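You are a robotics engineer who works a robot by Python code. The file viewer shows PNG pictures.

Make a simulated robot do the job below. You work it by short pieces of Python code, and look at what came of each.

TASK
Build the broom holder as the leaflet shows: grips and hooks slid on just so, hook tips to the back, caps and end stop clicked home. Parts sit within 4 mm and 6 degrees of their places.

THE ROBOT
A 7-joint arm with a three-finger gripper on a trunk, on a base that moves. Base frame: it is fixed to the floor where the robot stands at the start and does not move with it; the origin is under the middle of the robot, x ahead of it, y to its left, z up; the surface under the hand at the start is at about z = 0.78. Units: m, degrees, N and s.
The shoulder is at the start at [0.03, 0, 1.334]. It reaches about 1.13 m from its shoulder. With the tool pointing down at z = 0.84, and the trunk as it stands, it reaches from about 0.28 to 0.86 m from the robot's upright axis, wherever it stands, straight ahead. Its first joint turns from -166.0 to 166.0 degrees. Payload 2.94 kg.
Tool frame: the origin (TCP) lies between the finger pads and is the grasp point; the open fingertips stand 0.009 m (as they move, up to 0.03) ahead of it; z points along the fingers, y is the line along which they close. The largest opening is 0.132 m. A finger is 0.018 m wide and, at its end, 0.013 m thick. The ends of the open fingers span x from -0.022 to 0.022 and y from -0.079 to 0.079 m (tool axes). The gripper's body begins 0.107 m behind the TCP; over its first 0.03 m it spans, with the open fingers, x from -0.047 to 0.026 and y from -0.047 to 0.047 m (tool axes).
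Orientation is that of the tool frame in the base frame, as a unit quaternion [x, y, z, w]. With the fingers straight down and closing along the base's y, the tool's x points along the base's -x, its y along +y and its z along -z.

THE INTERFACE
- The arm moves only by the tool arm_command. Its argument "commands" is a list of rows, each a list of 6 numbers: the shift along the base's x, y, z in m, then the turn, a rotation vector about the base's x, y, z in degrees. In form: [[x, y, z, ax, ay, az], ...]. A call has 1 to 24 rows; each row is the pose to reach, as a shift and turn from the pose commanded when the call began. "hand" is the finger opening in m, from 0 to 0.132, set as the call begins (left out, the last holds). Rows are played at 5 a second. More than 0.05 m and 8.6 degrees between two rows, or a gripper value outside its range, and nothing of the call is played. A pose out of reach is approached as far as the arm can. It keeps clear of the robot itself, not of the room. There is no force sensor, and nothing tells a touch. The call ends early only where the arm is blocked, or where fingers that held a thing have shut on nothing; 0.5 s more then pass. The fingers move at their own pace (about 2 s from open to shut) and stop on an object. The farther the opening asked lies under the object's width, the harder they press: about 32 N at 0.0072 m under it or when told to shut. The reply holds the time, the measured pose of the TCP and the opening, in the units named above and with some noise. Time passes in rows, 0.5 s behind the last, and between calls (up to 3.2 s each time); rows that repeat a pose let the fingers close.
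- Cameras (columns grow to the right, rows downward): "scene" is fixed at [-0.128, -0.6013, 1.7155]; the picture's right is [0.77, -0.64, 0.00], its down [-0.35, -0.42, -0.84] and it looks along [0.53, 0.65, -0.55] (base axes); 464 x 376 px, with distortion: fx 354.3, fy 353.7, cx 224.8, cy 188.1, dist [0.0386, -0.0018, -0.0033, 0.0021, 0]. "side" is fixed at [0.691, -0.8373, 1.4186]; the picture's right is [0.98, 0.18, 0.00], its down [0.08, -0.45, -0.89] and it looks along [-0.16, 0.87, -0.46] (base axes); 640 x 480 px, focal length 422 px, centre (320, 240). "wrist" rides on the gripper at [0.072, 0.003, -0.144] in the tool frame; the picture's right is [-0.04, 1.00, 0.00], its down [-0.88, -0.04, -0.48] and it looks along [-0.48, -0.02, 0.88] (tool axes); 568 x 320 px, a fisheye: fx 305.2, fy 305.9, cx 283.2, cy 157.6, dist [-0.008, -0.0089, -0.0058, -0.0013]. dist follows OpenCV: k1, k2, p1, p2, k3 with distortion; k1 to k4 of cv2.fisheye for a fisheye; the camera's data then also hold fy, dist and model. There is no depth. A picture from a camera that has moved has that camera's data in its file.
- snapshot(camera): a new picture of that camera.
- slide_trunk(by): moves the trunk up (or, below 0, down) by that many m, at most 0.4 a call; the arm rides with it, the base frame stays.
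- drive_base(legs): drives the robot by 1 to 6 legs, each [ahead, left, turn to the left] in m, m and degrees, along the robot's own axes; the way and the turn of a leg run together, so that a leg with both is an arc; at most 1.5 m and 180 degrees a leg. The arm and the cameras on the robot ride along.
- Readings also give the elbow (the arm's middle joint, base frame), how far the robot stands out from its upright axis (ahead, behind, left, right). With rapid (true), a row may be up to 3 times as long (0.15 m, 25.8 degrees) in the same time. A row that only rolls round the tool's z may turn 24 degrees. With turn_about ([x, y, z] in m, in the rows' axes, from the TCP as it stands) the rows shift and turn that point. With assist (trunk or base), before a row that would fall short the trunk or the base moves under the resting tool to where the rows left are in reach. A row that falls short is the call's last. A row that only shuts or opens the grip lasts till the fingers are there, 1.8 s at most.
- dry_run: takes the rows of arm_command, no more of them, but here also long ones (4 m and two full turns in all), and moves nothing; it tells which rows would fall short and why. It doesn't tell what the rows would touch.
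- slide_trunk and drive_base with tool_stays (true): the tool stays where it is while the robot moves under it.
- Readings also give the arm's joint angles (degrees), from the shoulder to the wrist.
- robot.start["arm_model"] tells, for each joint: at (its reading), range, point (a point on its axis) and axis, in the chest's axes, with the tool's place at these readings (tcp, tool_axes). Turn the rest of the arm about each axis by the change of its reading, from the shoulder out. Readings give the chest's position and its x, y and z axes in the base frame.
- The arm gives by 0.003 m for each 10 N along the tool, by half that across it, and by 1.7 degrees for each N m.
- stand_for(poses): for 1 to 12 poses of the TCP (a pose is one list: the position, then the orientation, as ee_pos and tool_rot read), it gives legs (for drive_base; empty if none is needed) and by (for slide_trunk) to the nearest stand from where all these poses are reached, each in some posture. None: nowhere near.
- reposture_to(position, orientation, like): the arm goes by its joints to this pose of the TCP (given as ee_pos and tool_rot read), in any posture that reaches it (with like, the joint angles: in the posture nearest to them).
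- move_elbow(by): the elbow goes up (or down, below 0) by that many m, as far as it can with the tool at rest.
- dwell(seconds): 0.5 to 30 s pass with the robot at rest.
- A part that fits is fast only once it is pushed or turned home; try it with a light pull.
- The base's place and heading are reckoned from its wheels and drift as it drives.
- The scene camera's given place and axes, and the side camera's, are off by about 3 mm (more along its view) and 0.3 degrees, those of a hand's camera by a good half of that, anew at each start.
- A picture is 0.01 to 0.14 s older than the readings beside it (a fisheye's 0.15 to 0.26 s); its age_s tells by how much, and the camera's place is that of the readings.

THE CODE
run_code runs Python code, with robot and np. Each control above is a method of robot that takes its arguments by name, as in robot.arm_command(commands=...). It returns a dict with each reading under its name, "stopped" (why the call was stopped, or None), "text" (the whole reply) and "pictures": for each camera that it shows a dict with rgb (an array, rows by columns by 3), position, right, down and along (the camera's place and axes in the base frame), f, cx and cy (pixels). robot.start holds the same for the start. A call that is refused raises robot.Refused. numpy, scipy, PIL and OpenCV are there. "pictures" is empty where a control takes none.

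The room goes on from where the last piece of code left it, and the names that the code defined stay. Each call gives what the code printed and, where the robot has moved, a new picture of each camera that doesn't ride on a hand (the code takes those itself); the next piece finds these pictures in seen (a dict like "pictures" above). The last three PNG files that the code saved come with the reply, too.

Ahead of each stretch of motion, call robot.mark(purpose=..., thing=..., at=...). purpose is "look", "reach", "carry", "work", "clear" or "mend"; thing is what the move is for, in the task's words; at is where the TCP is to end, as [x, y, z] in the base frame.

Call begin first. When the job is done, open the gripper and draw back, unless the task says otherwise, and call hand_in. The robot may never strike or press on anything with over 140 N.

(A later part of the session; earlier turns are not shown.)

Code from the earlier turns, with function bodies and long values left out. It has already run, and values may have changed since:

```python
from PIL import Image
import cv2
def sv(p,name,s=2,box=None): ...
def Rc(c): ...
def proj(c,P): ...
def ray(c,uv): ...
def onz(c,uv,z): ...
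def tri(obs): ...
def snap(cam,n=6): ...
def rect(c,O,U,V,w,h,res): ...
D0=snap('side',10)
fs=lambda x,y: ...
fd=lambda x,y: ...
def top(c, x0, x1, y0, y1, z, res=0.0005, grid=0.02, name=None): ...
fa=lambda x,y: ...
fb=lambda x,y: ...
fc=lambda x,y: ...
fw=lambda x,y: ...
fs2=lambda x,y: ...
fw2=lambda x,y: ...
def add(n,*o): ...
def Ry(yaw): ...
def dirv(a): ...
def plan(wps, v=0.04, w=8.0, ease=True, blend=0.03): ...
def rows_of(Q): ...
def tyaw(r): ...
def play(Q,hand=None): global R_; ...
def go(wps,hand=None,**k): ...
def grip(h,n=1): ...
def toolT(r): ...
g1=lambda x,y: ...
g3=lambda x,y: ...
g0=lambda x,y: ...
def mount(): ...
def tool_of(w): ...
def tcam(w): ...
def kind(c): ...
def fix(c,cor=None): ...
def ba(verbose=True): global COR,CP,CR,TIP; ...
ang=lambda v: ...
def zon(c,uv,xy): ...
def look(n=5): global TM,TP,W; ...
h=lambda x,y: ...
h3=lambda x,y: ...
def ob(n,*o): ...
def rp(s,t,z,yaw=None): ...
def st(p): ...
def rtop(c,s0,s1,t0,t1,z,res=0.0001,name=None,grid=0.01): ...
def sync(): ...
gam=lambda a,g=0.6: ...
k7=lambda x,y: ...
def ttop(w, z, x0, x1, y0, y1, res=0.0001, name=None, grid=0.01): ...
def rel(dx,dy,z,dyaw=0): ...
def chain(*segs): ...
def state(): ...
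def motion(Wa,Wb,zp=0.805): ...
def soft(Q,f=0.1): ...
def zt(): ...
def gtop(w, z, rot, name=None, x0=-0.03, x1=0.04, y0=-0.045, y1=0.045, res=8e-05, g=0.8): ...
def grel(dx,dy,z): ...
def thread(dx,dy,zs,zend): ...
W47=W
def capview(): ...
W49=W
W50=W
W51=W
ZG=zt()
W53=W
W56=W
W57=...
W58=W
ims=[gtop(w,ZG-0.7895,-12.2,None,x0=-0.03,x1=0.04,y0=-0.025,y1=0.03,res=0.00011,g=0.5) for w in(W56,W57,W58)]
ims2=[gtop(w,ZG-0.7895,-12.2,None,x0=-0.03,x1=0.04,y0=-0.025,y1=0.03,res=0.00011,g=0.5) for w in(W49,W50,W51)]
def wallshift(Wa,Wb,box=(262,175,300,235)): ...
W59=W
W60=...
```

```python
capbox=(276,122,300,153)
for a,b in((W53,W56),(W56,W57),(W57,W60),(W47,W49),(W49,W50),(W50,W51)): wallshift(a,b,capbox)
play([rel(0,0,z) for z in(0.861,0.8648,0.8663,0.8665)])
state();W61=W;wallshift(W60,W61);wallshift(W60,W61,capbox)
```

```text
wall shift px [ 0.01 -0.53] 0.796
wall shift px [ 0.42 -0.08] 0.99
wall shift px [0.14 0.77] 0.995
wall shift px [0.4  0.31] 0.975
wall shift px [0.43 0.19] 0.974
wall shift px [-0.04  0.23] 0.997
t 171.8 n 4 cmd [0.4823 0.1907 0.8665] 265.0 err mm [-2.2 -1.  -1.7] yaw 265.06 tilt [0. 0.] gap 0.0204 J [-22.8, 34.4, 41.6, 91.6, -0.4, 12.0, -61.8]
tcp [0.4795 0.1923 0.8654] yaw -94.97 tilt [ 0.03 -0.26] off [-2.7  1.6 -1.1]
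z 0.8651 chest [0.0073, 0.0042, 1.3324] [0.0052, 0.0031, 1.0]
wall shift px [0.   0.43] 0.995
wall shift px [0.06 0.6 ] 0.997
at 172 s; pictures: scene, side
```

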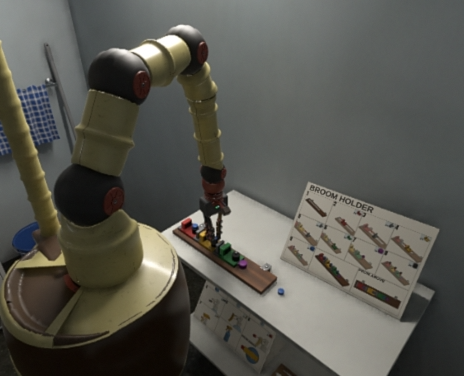

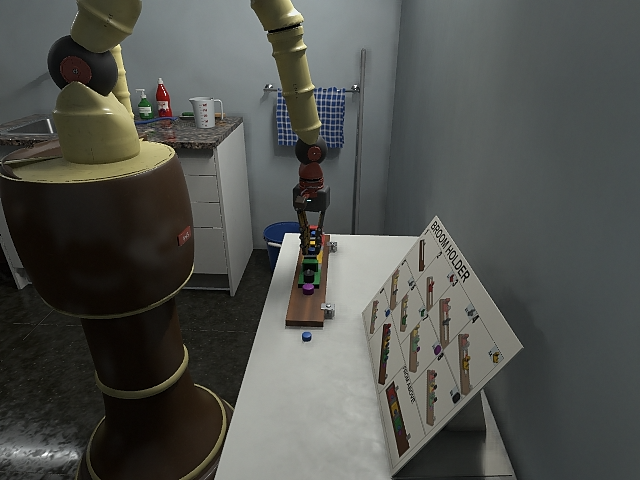

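```python
robot.mark(purpose='clear',thing='second cap',at=rel(0,0,0.91)[:3])
play([rel(0,0,0.8635)],hand=0.034)
state();W62=W
q=np.array([0.5265,-0.1046])
robot.mark(purpose='reach',thing='third cap',at=[q[0],q[1],0.8115])
play(soft(plan([rel(0,0,0.92),[q[0],q[1]+0.008,0.895,265],[q[0]+0.001,q[1]-0.001,0.835,265]],v=0.043,blend=0.02)))
state();W63=W;D=snap('side')
ttop(W63,zt()-0.79,-0.03,0.03,-0.04,0.04,name='b.png');sv(gam(D['rgb']),'c.png',10,(280,220,350,315));gtop(W62,0.865-0.845,-12.2,'a.png')
```

```text
t 172.6 n 1 cmd [0.4823 0.1907 0.8635] 265.0 err mm [-2.1 -0.9  1.8] yaw 265.06 tilt [-0.01 -0.16] gap 0.0337 J [-22.9, 34.7, 41.5, 91.3, -0.5, 12.3, -61.6]
tcp [0.4811 0.1908 0.8651] yaw -95.06 tilt [-0.09 -0.21] off [-1.2  0.1  1.6]
z 0.8652 chest [0.006, 0.0032, 1.3335] [0.0048, 0.0027, 1.0]
t 176.3 n 13 cmd [ 0.5275 -0.1056  0.835 ] 265.0 err mm [-1.6 -1.9  1. ] yaw 265.06 tilt [-0.08 -0.08] gap 0.0337 J [12.2, 39.6, 41.3, 86.2, -0.4, 12.7, -96.8]
tcp [ 0.5262 -0.1072  0.8348] yaw -95.1 tilt [-0.07 -0.21] off [-1.3 -1.6 -0.2]
z 0.8354 chest [0.0064, 0.001, 1.3332] [0.0051, -0.0001, 1.0]
at 176 s; pictures: scene, side, b.png, c.png, a.png
```

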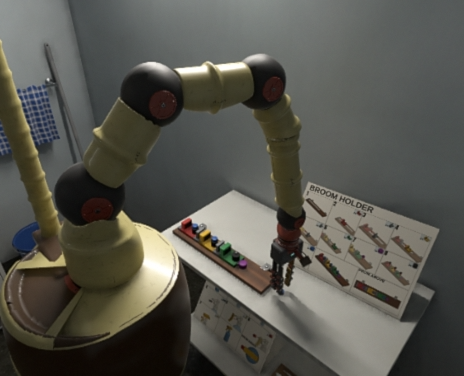

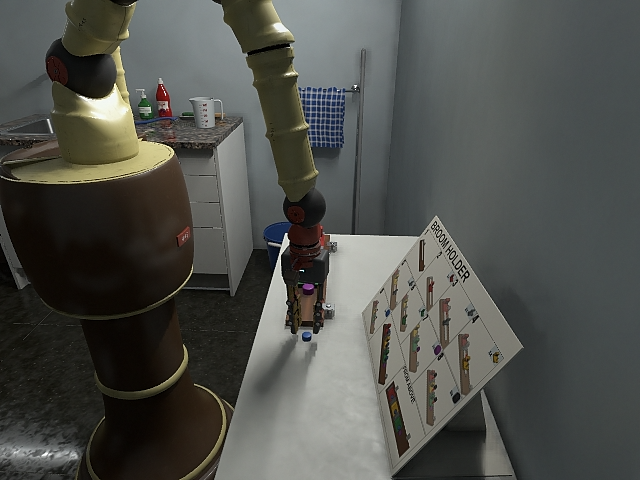

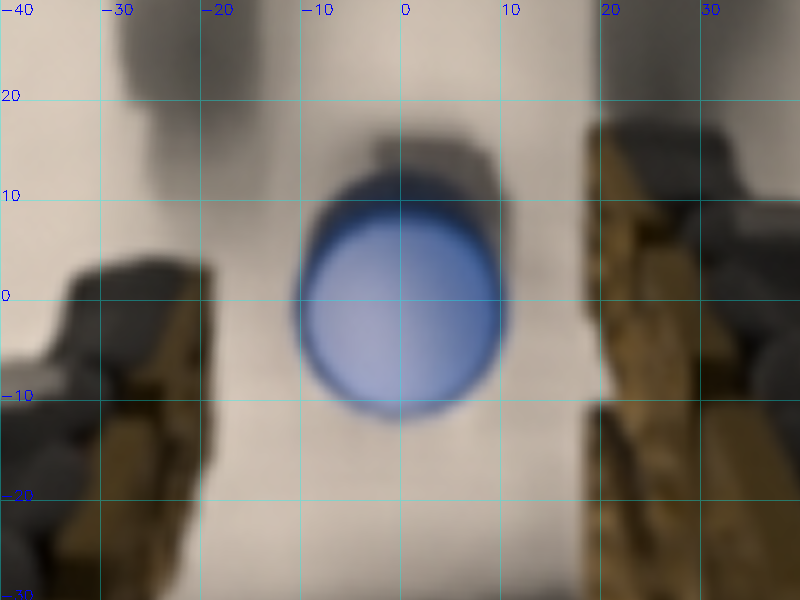

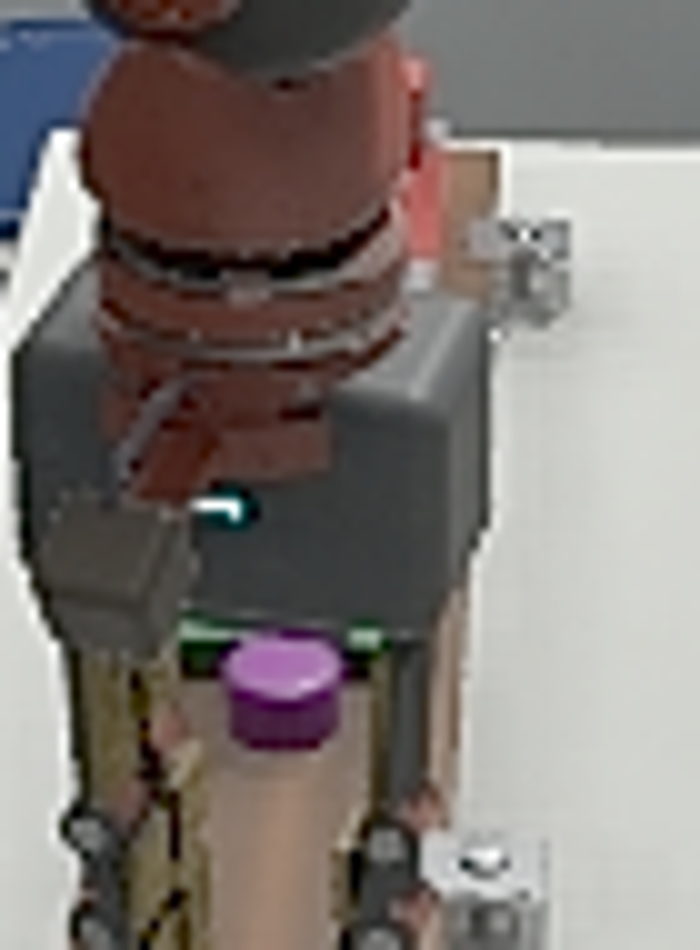

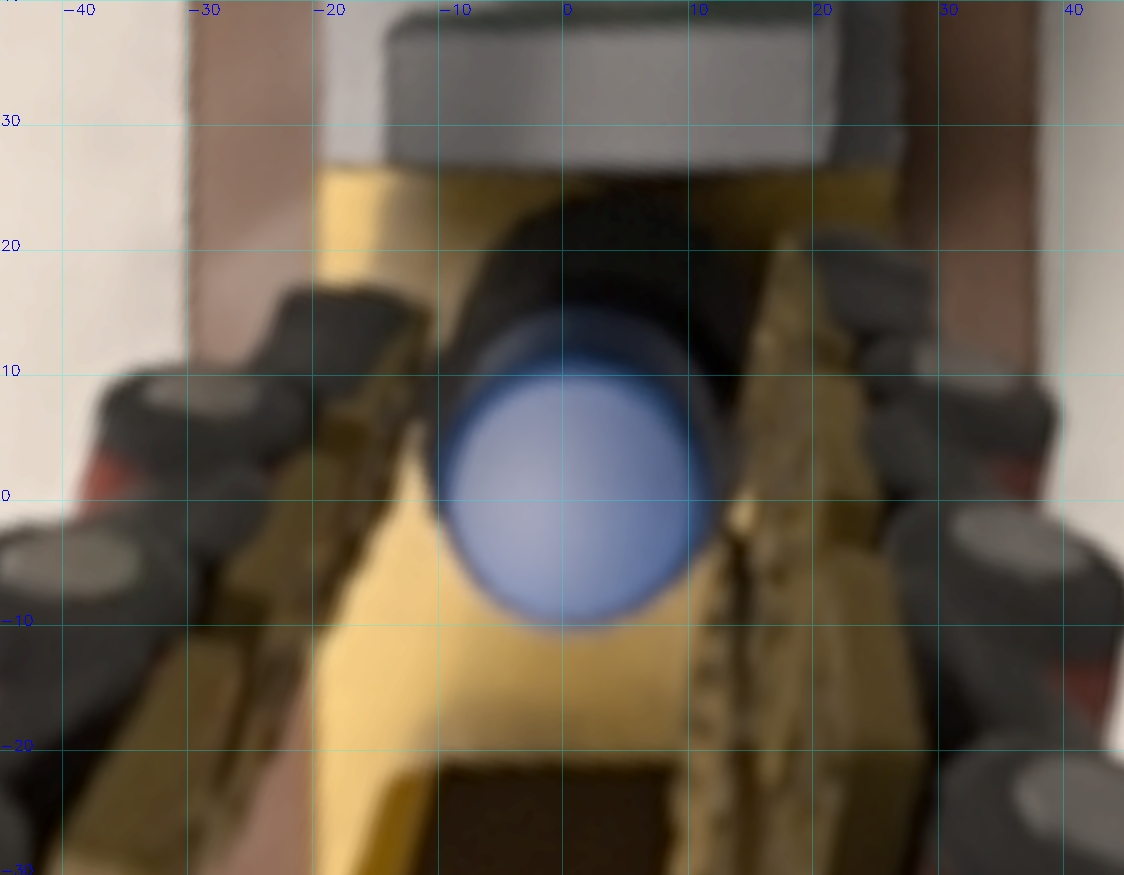

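```python
go([rel(-0.0012,-0.0004,0.8108)],v=0.016)
grip(0.0125,1)
state();ZG=zt()
assert 0.0195<R_['finger_gap']<0.023
robot.mark(purpose='carry',thing='third cap',at=rp(0.020,0.002,0.868)[:3])
play(soft(plan([rel(0,0,0.905),rp(0.0188,0.003,0.92,265),rp(0.0188,0.003,0.8795,265)],v=0.034,blend=0.025)))
state();W64=W;capview()
```

```text
t 177.5 n 4 cmd [ 0.528  -0.1044  0.8108] 265.0 err mm [-1.2  0.6  2. ] yaw 265.06 tilt [-0.08 -0.08] gap 0.0337 J [12.0, 43.8, 39.3, 85.6, -0.3, 11.1, -96.7]
t 179.3 n 1 cmd [ 0.528  -0.1044  0.8108] 265.0 err mm [-1.5  0.9  2.1] yaw 265.06 tilt [-0.25 -0.07] gap 0.0209 J [12.0, 43.8, 39.3, 85.5, -0.5, 11.3, -96.5]
tcp [ 0.5272 -0.1028  0.8118] yaw -95.09 tilt [-0.31 -0.06] off [-0.8  1.6  1. ]
z 0.8123 chest [0.0064, 0.0009, 1.3332] [0.0051, -0.0001, 1.0]
t 183.1 n 13 cmd [0.4956 0.086  0.8795] 265.0 err mm [-1.2 -0.7  2.2] yaw 265.06 tilt [-0.17 -0.15] gap 0.0209 J [-10.4, 31.9, 41.2, 95.4, -0.3, 11.5, -74.4]
tcp [0.4941 0.0874 0.8819] yaw -95.08 tilt [-0.22 -0.11] off [-1.4  1.4  2.4]
z 0.8818 chest [0.006, 0.0019, 1.3331] [0.0048, 0.0017, 1.0]
at 183 s; pictures: scene, side, a.png, b.png
```

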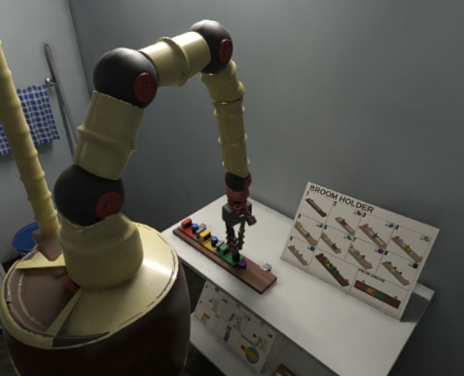

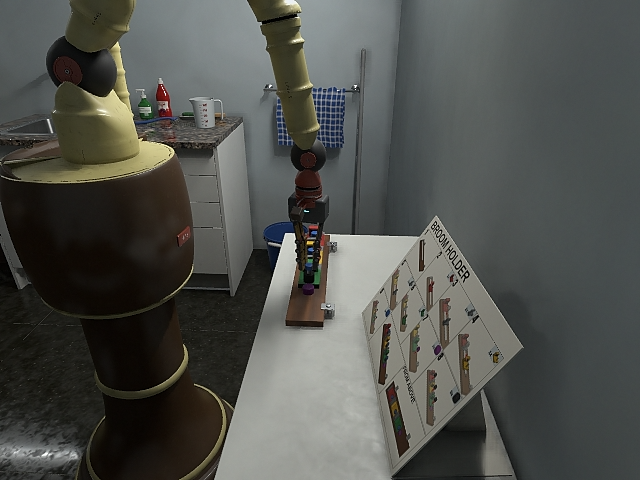

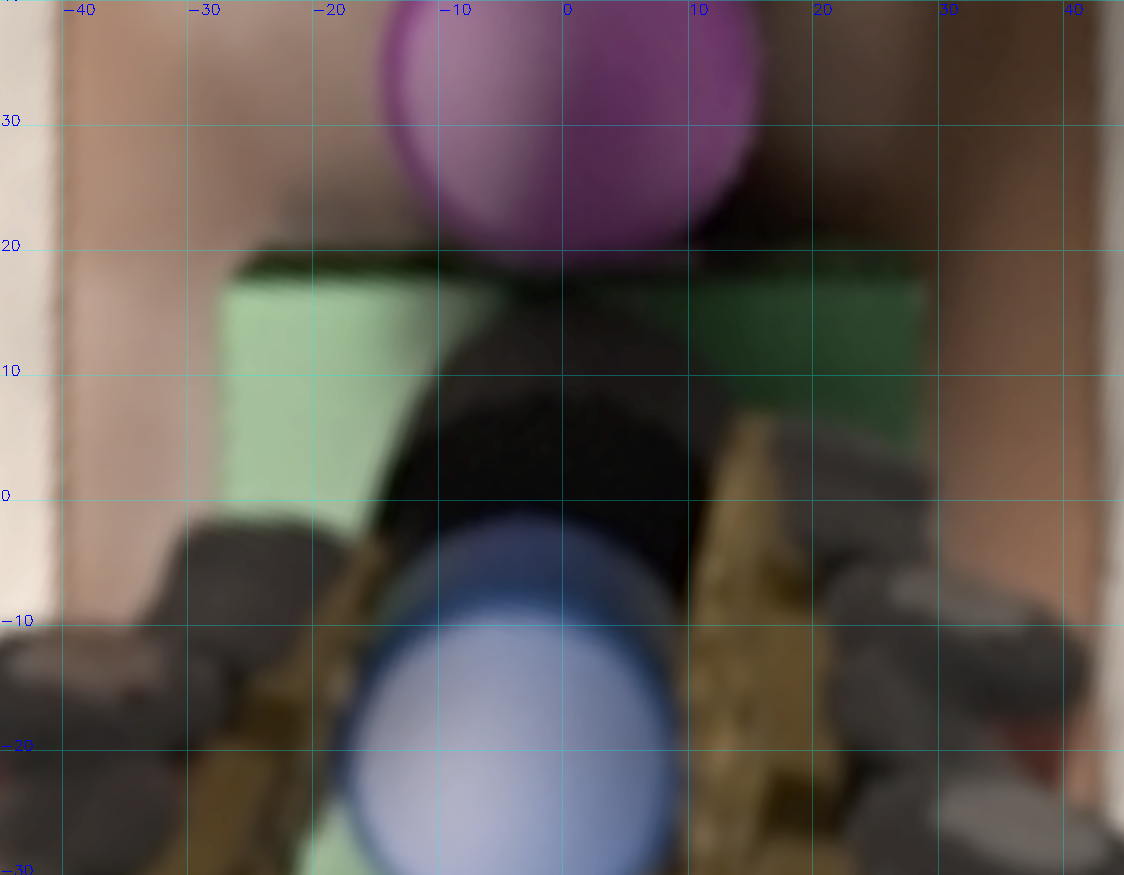

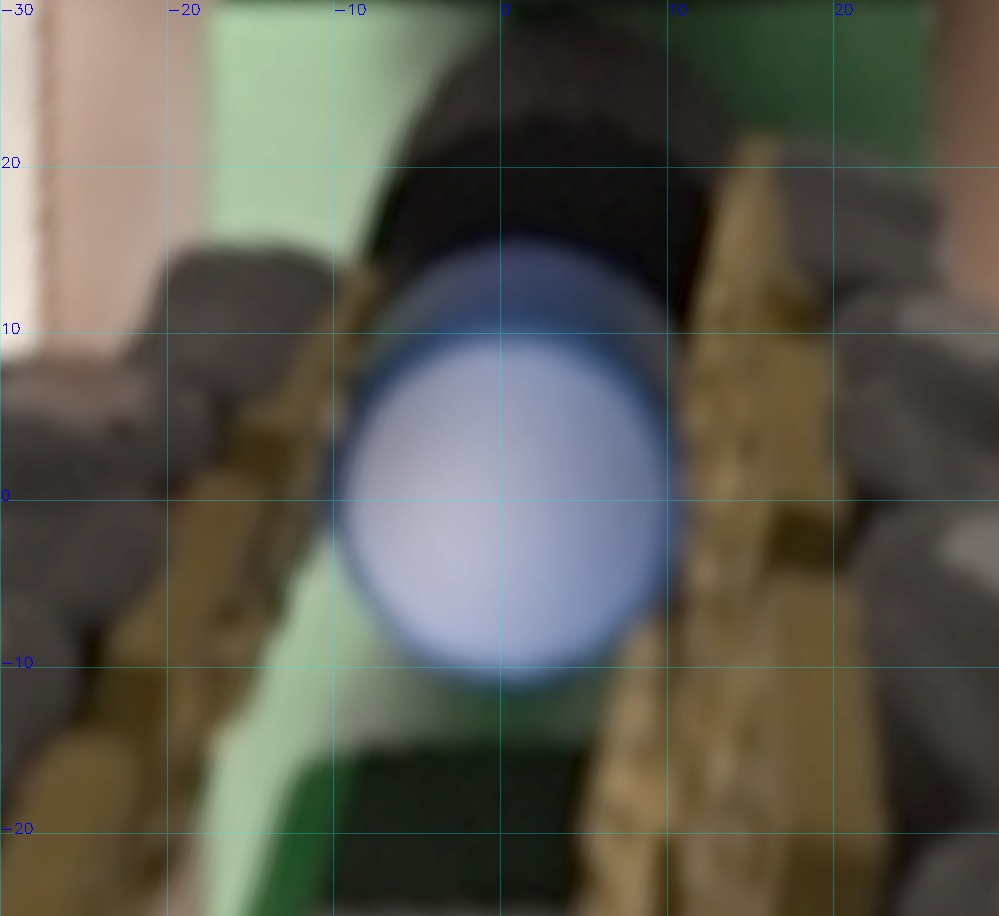

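```python
robot.mark(purpose='work',thing='third cap',at=rel(0,0,0.868)[:3])
play([grel(0.0008,0,z) for z in(0.878,0.8765,0.875,0.873,0.8705,0.869)])
state();W65=W;print('lag',zt()-0.869);gtop(W,zt()-0.810,-12.2,'c.png')
if zt()-0.869<0.0038:
    play([rel(0,0,z) for z in(0.866,0.862,0.8585,0.8572)])
    state();W66=W;wallshift(W65,W66);wallshift(W65,W66,capbox)
capview()
```

```text
t 184.5 n 6 cmd [0.4957 0.0852 0.869 ] 265.0 err mm [-2.4 -0.7  2.1] yaw 265.06 tilt [-0.17 -0.15] gap 0.0209 J [-10.3, 33.2, 41.5, 94.5, -0.4, 10.6, -74.4]
tcp [0.4936 0.086  0.8721] yaw -95.03 tilt [-0.18 -0.14] off [-2.1  0.7  3.1]
z 0.8716 chest [0.0063, 0.002, 1.3331] [0.005, 0.0017, 1.0]
lag 0.0026065421653889143
t 185.7 n 4 cmd [0.4957 0.0852 0.8572] 265.0 err mm [-1.5 -0.3 10.1] yaw 265.13 tilt [-0.32  0.01] gap 0.0209 J [-10.2, 34.2, 41.4, 93.6, 0.0, 10.9, -74.9]
tcp [0.4944 0.0859 0.8667] yaw -94.97 tilt [-0.27 -0.1 ] off [-1.3  0.6  9.5]
z 0.867 chest [0.0032, 0.0019, 1.3339] [0.0023, 0.0015, 1.0]
wall shift px [-0.32  3.28] 0.996
wall shift px [0.25 0.59] 0.995
at 186 s; pictures: scene, side, c.png, a.png, b.png
```

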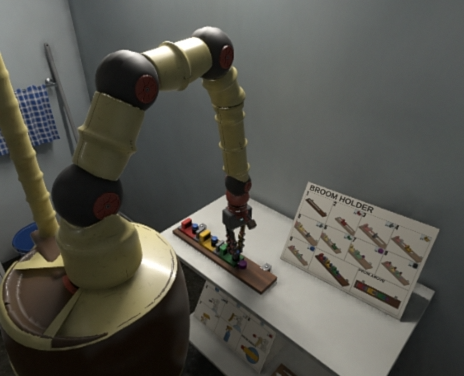

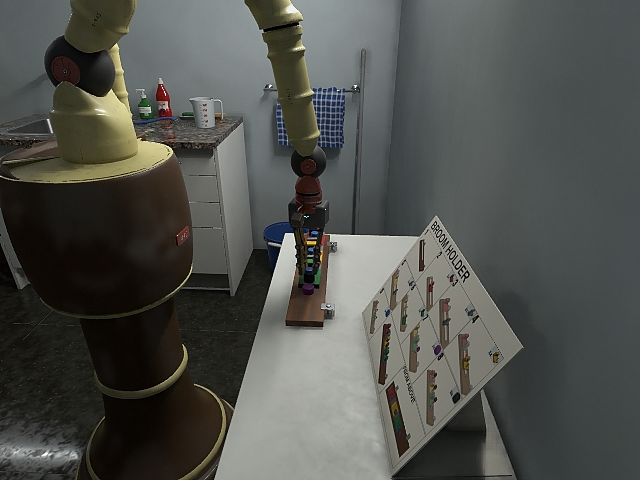

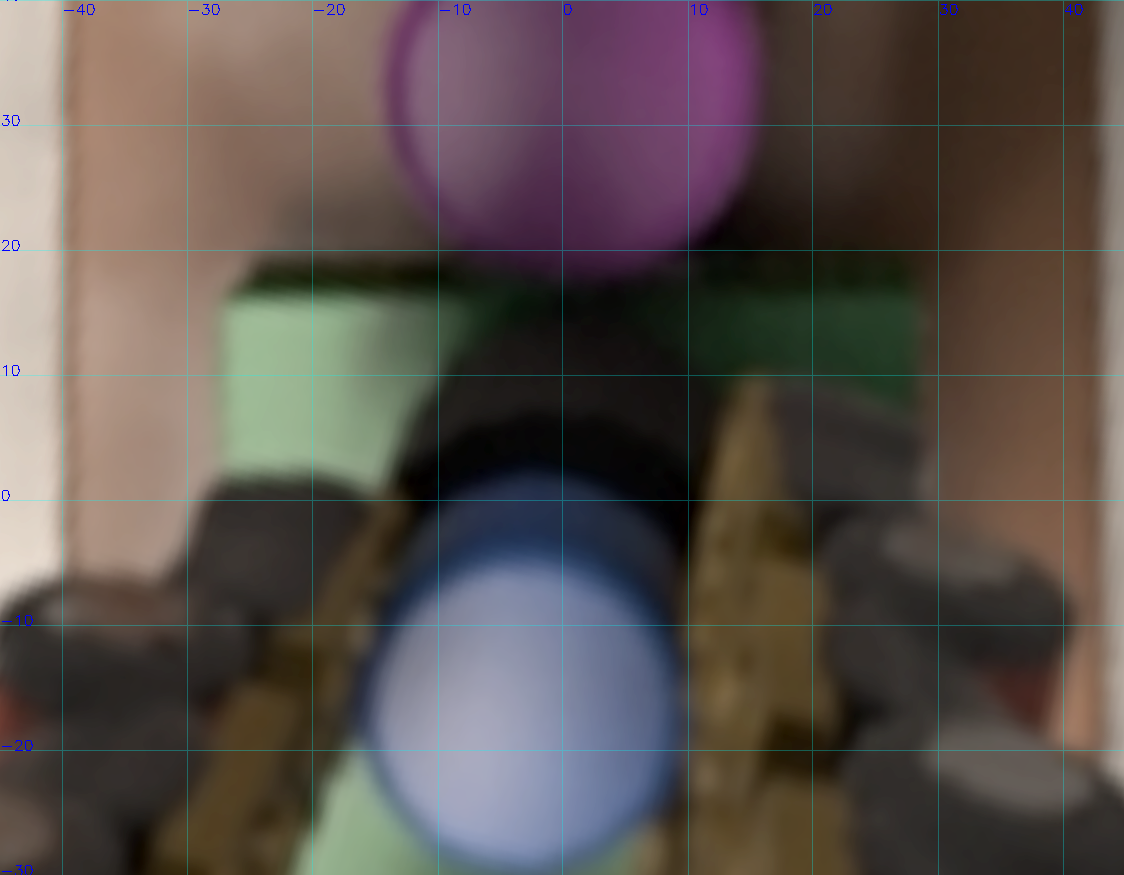

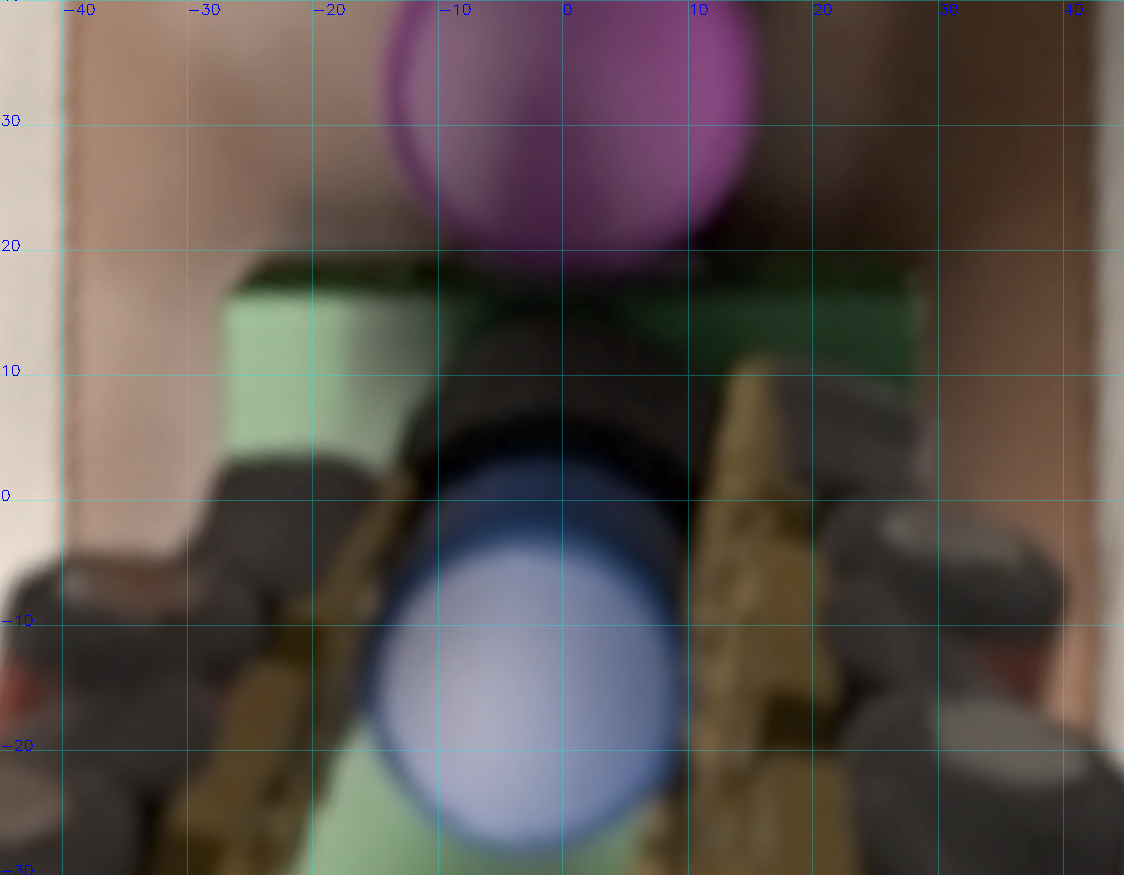

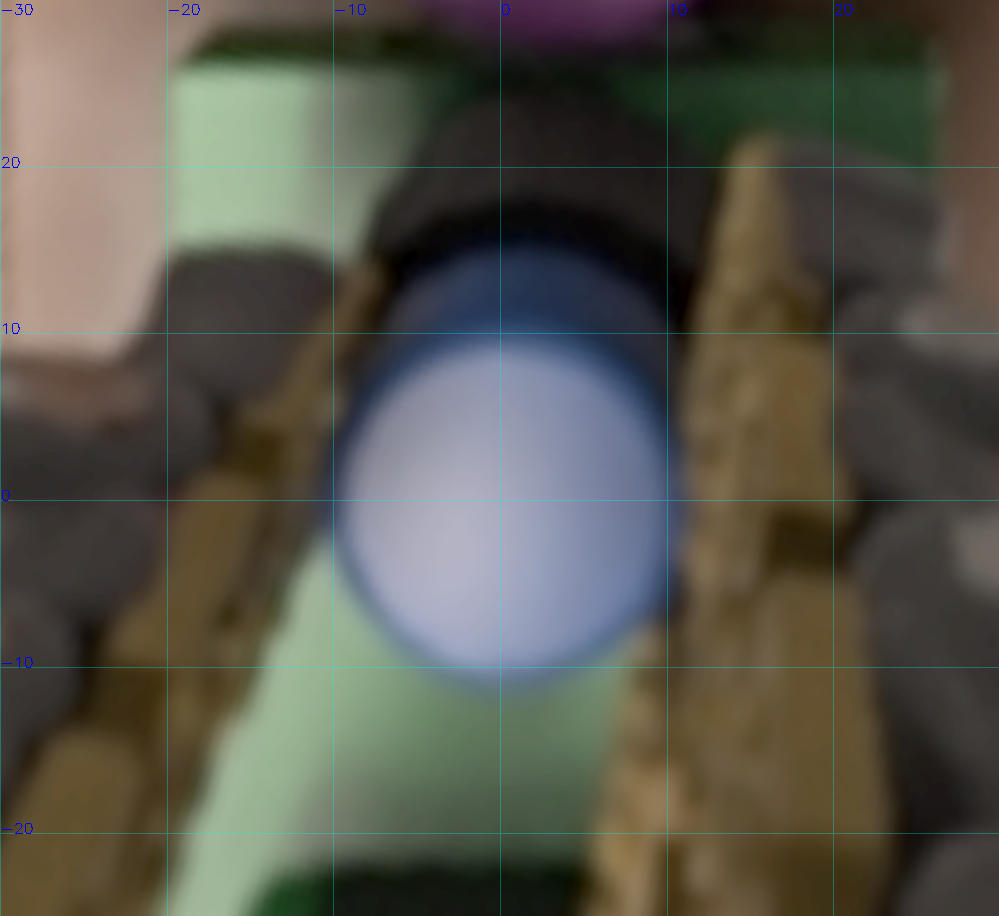

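```python
play([rel(0,0,z) for z in(0.862,0.8655,0.867,0.8672)])
state();W67=W;wallshift(W66,W67);wallshift(W66,W67,capbox)
```

```text
t 186.6 n 4 cmd [0.4957 0.0852 0.8672] 265.0 err mm [ 0.  -1.5  0.7] yaw 265.06 tilt [-0.01 -0.16] gap 0.0209 J [-10.3, 33.6, 41.6, 94.2, -0.5, 10.4, -74.2]
tcp [0.4947 0.0859 0.8668] yaw -95.06 tilt [-0.17 -0.18] off [-1.   0.6 -0.4]
z 0.8673 chest [0.0072, 0.0024, 1.3344] [0.0052, 0.0017, 1.0]
wall shift px [0.68 0.9 ] 0.993
wall shift px [0.18 0.88] 0.997
at 187 s; pictures: scene, side
```

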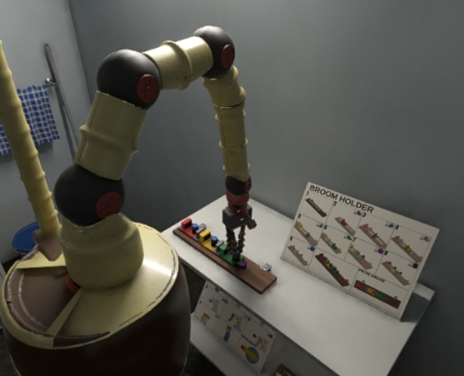

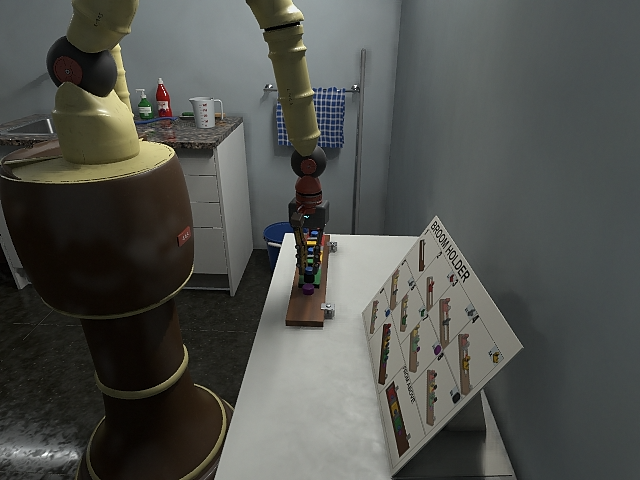

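```python
motion(W66,W67,0.82);motion(W65,W67,0.82);motion(W65,W66,0.82)
for nm,bx in(('green pad edge',(272,162,304,182)),('green wall',(268,180,310,210)),('stop',(252,55,300,100)),('yellow far',(290,235,325,292)),('cap',capbox)):
    print(nm);wallshift(W65,W66,bx);wallshift(W66,W67,bx)
ims=[cv2.resize(gam(w['rgb'][40:300,225:345],0.7),None,fx=4,fy=4,interpolation=cv2.INTER_CUBIC) for w in(W65,W66,W67)]
im=np.hstack(ims).copy()
for r in range(0,im.shape[0],80):cv2.line(im,(0,r),(im.shape[1],r),(0,255,255),1)
Image.fromarray(im).save('a.png')
```

```text
hand moved mm [ 0.64 -0.45 -0.  ] deg [ 0.3   0.08 -0.11] n 46 med px 0.09635823651876764
hand moved mm [ 0.59 -0.06 -3.66] deg [-0.49  0.63 -0.05] n 49 med px 0.1293234953732849
hand moved mm [-0.2   0.08 -3.16] deg [-0.17  0.37  0.1 ] n 49 med px 0.11186904107685791
green pad edge
wall shift px [-0.71  2.86] 0.997
wall shift px [-0.07  0.75] 0.999
green wall
wall shift px [-0.49  3.23] 0.998
wall shift px [-0.08  0.94] 0.999
stop
wall shift px [-0.85  1.84] 0.987
wall shift px [1.01 0.36] 0.979
yellow far
wall shift px [-0.21  3.36] 0.992
wall shift px [1.18 1.08] 0.996
cap
wall shift px [0.25 0.59] 0.995
wall shift px [0.18 0.88] 0.997
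at 187 s; pictures: a.png
```

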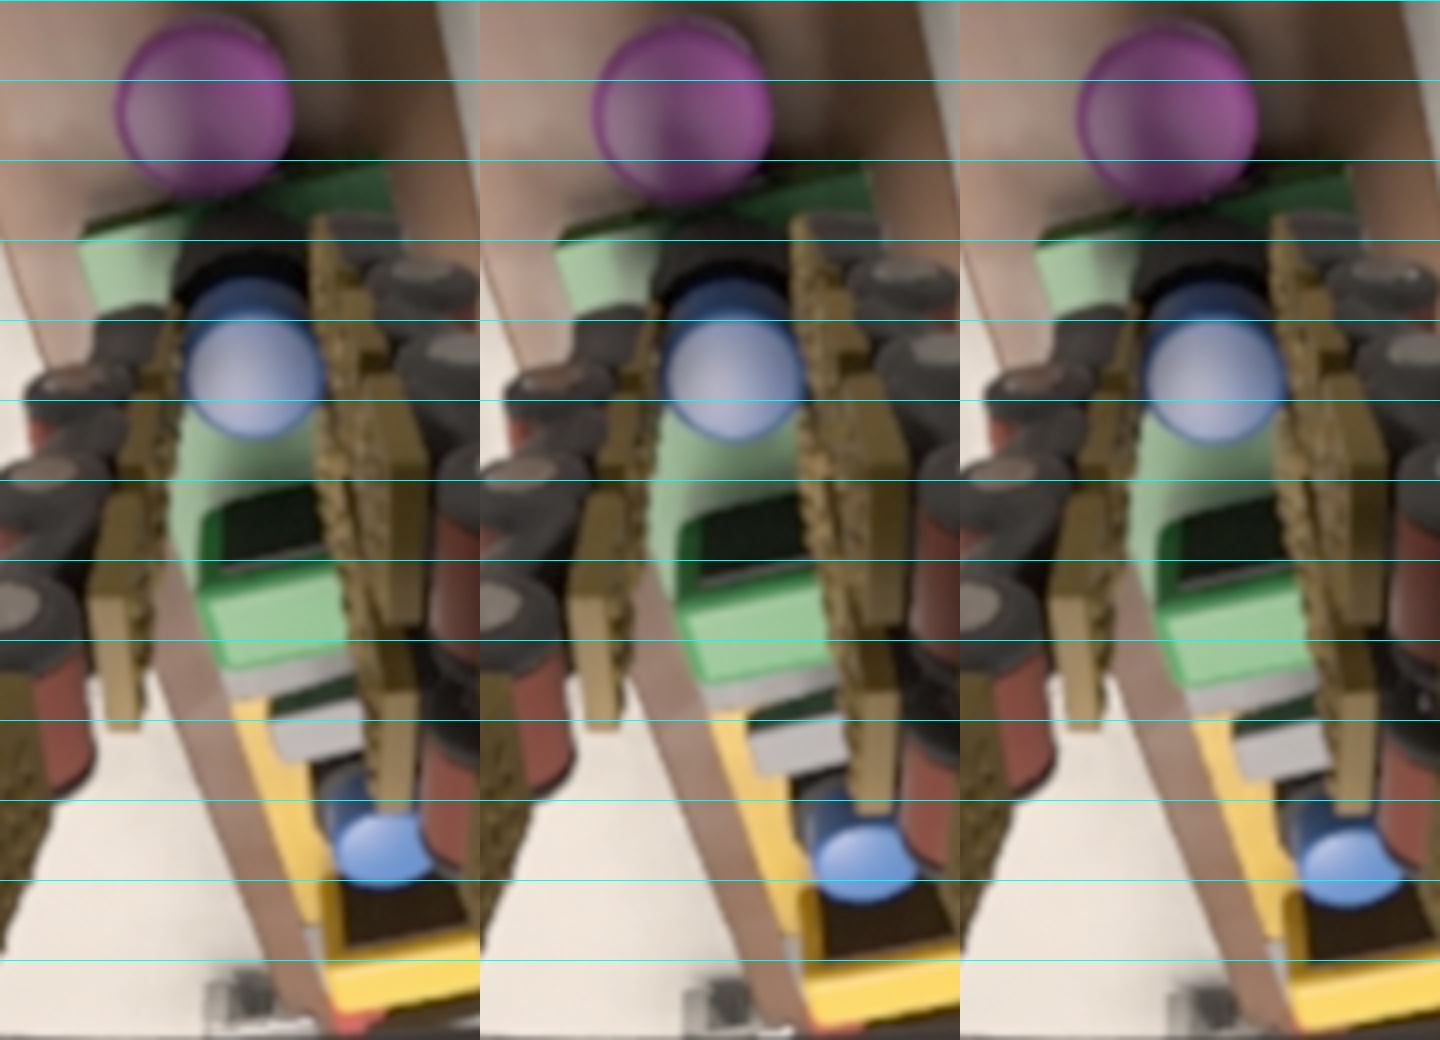

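```python
e=rp(0.07,0.002,1.0,277)
robot.mark(purpose='clear',thing='third cap',at=e[:3])
play([rel(0,0,0.865)],hand=0.034)
play([rel(0,0,0.875),rel(0,0,0.90)])
play(soft(plan([rel(0,0,0.93),e],v=0.035)),hand=0.132)
state();WF=W;DF=snap('side',8);SF=snap('scene',8)
sv(WF,'a.png',5,(170,20,400,305));sv(gam(DF['rgb'],0.8),'b.png',11,(280,215,350,310));sv(gam(SF['rgb'],0.8),'c.png',11,(168,208,283,298))
```

```text
t 187.4 n 1 cmd [0.4957 0.0852 0.865 ] 265.0 err mm [-0.9 -2.9  2.5] yaw 265.06 tilt [-0.17 -0.15] gap 0.0349 J [-10.2, 34.5, 40.2, 95.2, -0.7, 10.1, -74.2]
t 188.3 n 2 cmd [0.4957 0.0852 0.9   ] 265.0 err mm [-1.9 -0.7  0. ] yaw 265.06 tilt [-0.01 -0.16] gap 0.0349 J [-10.3, 30.4, 39.3, 97.7, -0.7, 12.5, -74.0]
t 190.1 n 7 cmd [0.488  0.1367 1.    ] 277.0 err mm [-0.2 -1.1  2.9] yaw 277.13 tilt [-0.15 -0.17] gap 0.1315 J [-16.5, 19.4, 35.1, 103.7, 0.0, 21.7, -80.6]
tcp [0.488  0.1383 1.0026] yaw -82.91 tilt [-0.1  -0.02] off [-0.1  1.6  2.6]
z 1.0028 chest [0.0051, 0.0024, 1.3323] [0.0045, 0.0019, 1.0]
at 190 s; pictures: scene, side, a.png, b.png, c.png
```

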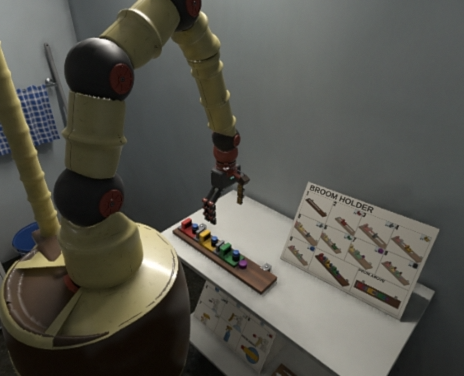

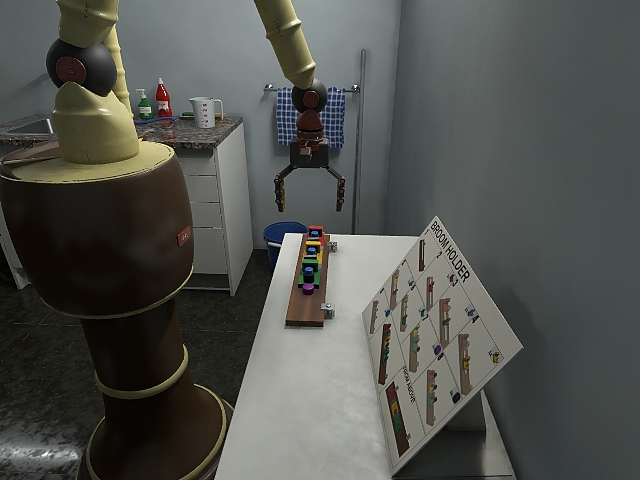

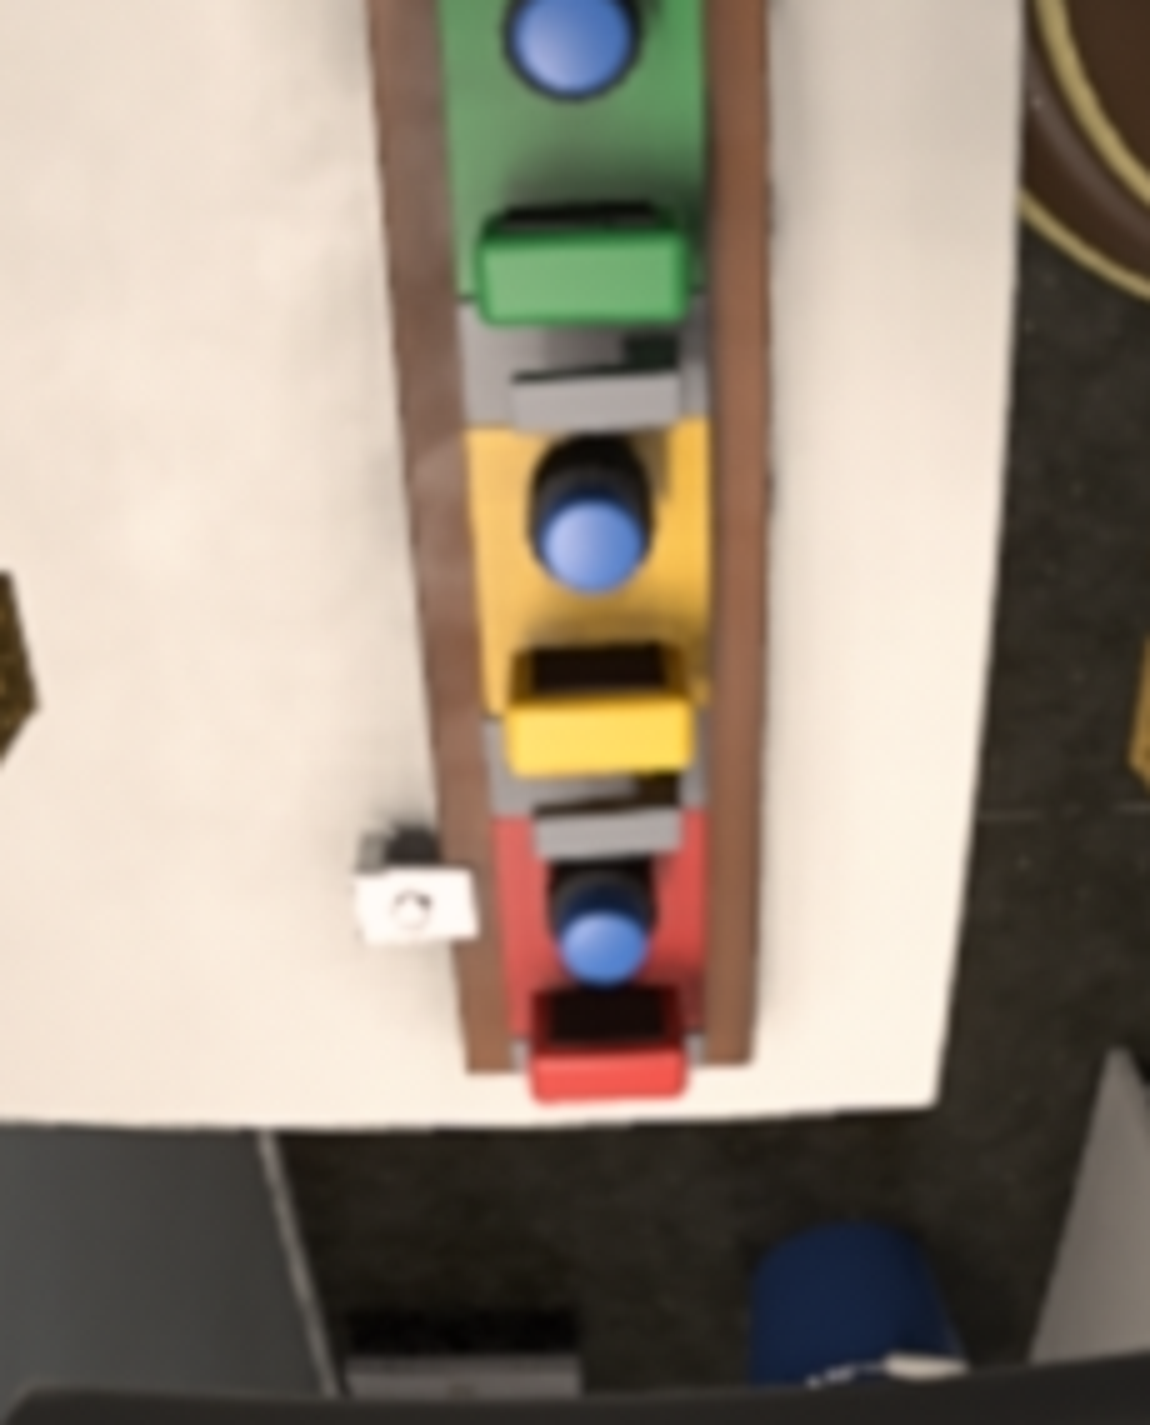

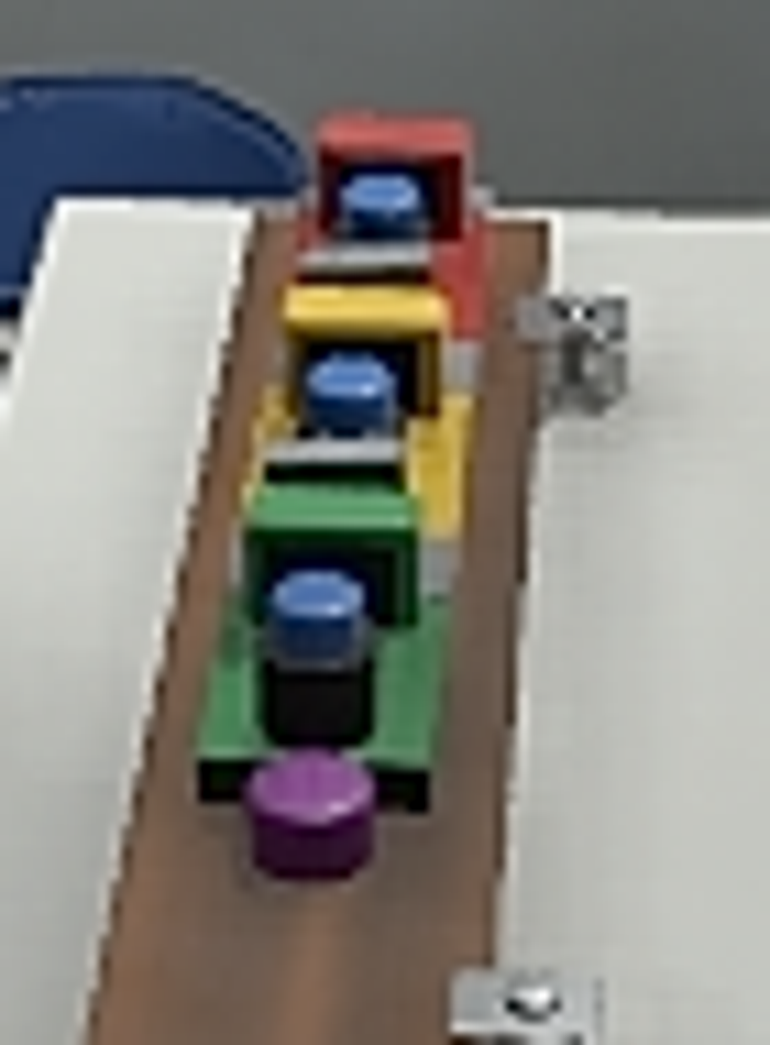

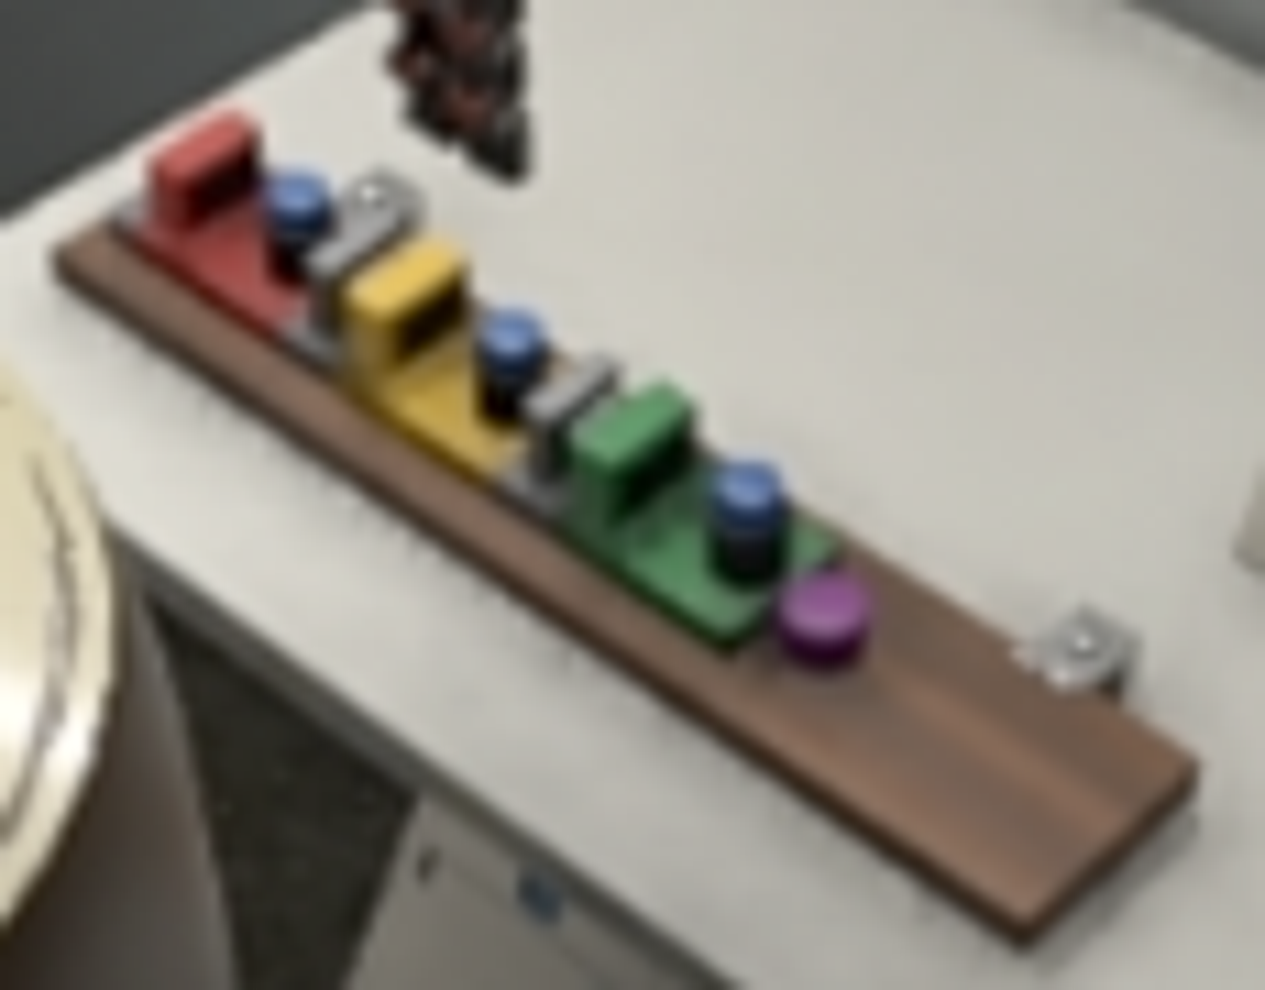

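```python
a=rtop(WF,-0.005,0.15,-0.05,0.05,0.810,res=0.00016);b=rtop(WF,0.155,0.31,-0.05,0.05,0.810,res=0.00016)
n=min(len(a),len(b));Image.fromarray(np.hstack([a[:n],b[:n]])).save('a.png')
u1=lambda x,y:(170+x/5-.5,20+y/5-.5);u2=lambda x,y:(280+x/11-.5,215+y/11-.5);u3=lambda x,y:(168+x/11-.5,208+y/11-.5)
for n,p,q,r in(('red',(603,948),(381,192),(297,190)),('yellow',(593,545),(351,373),(511,329)),('green',(573,38),(318,592),(748,481))):
    P,e=tri([(fix(WF),u1(*p)),(fix(DF),u2(*q)),(fix(SF),u3(*r))]);print(n,(st(P)*1e3).round(1),e)
rtop(W67,-0.04,0.04,-0.05,0.05,0.8105,res=0.0001,name='b.png')
df=np.abs(DF['rgb'].astype(float)*D0['rgb'].mean()/DF['rgb'].mean()-D0['rgb']).max(2);Image.fromarray(np.clip(df*3,0,255).astype(np.uint8)).save('c.png')
```

```text
red [232.6   2.6 846.4] [array([ 0.3, -0.3]), array([0.1, 0.1]), array([-0.1, -0.2])]
yellow [125.    1.  847.1] [array([0.2, 0.1]), array([-0.1,  0.2]), array([ 0. , -0.2])]
green [1.850e+01 5.000e-01 8.463e+02] [array([-0. , -0.2]), array([-0.1,  0.1]), array([-0.1, -0.1])]
at 190 s; pictures: a.png, b.png, c.png
```

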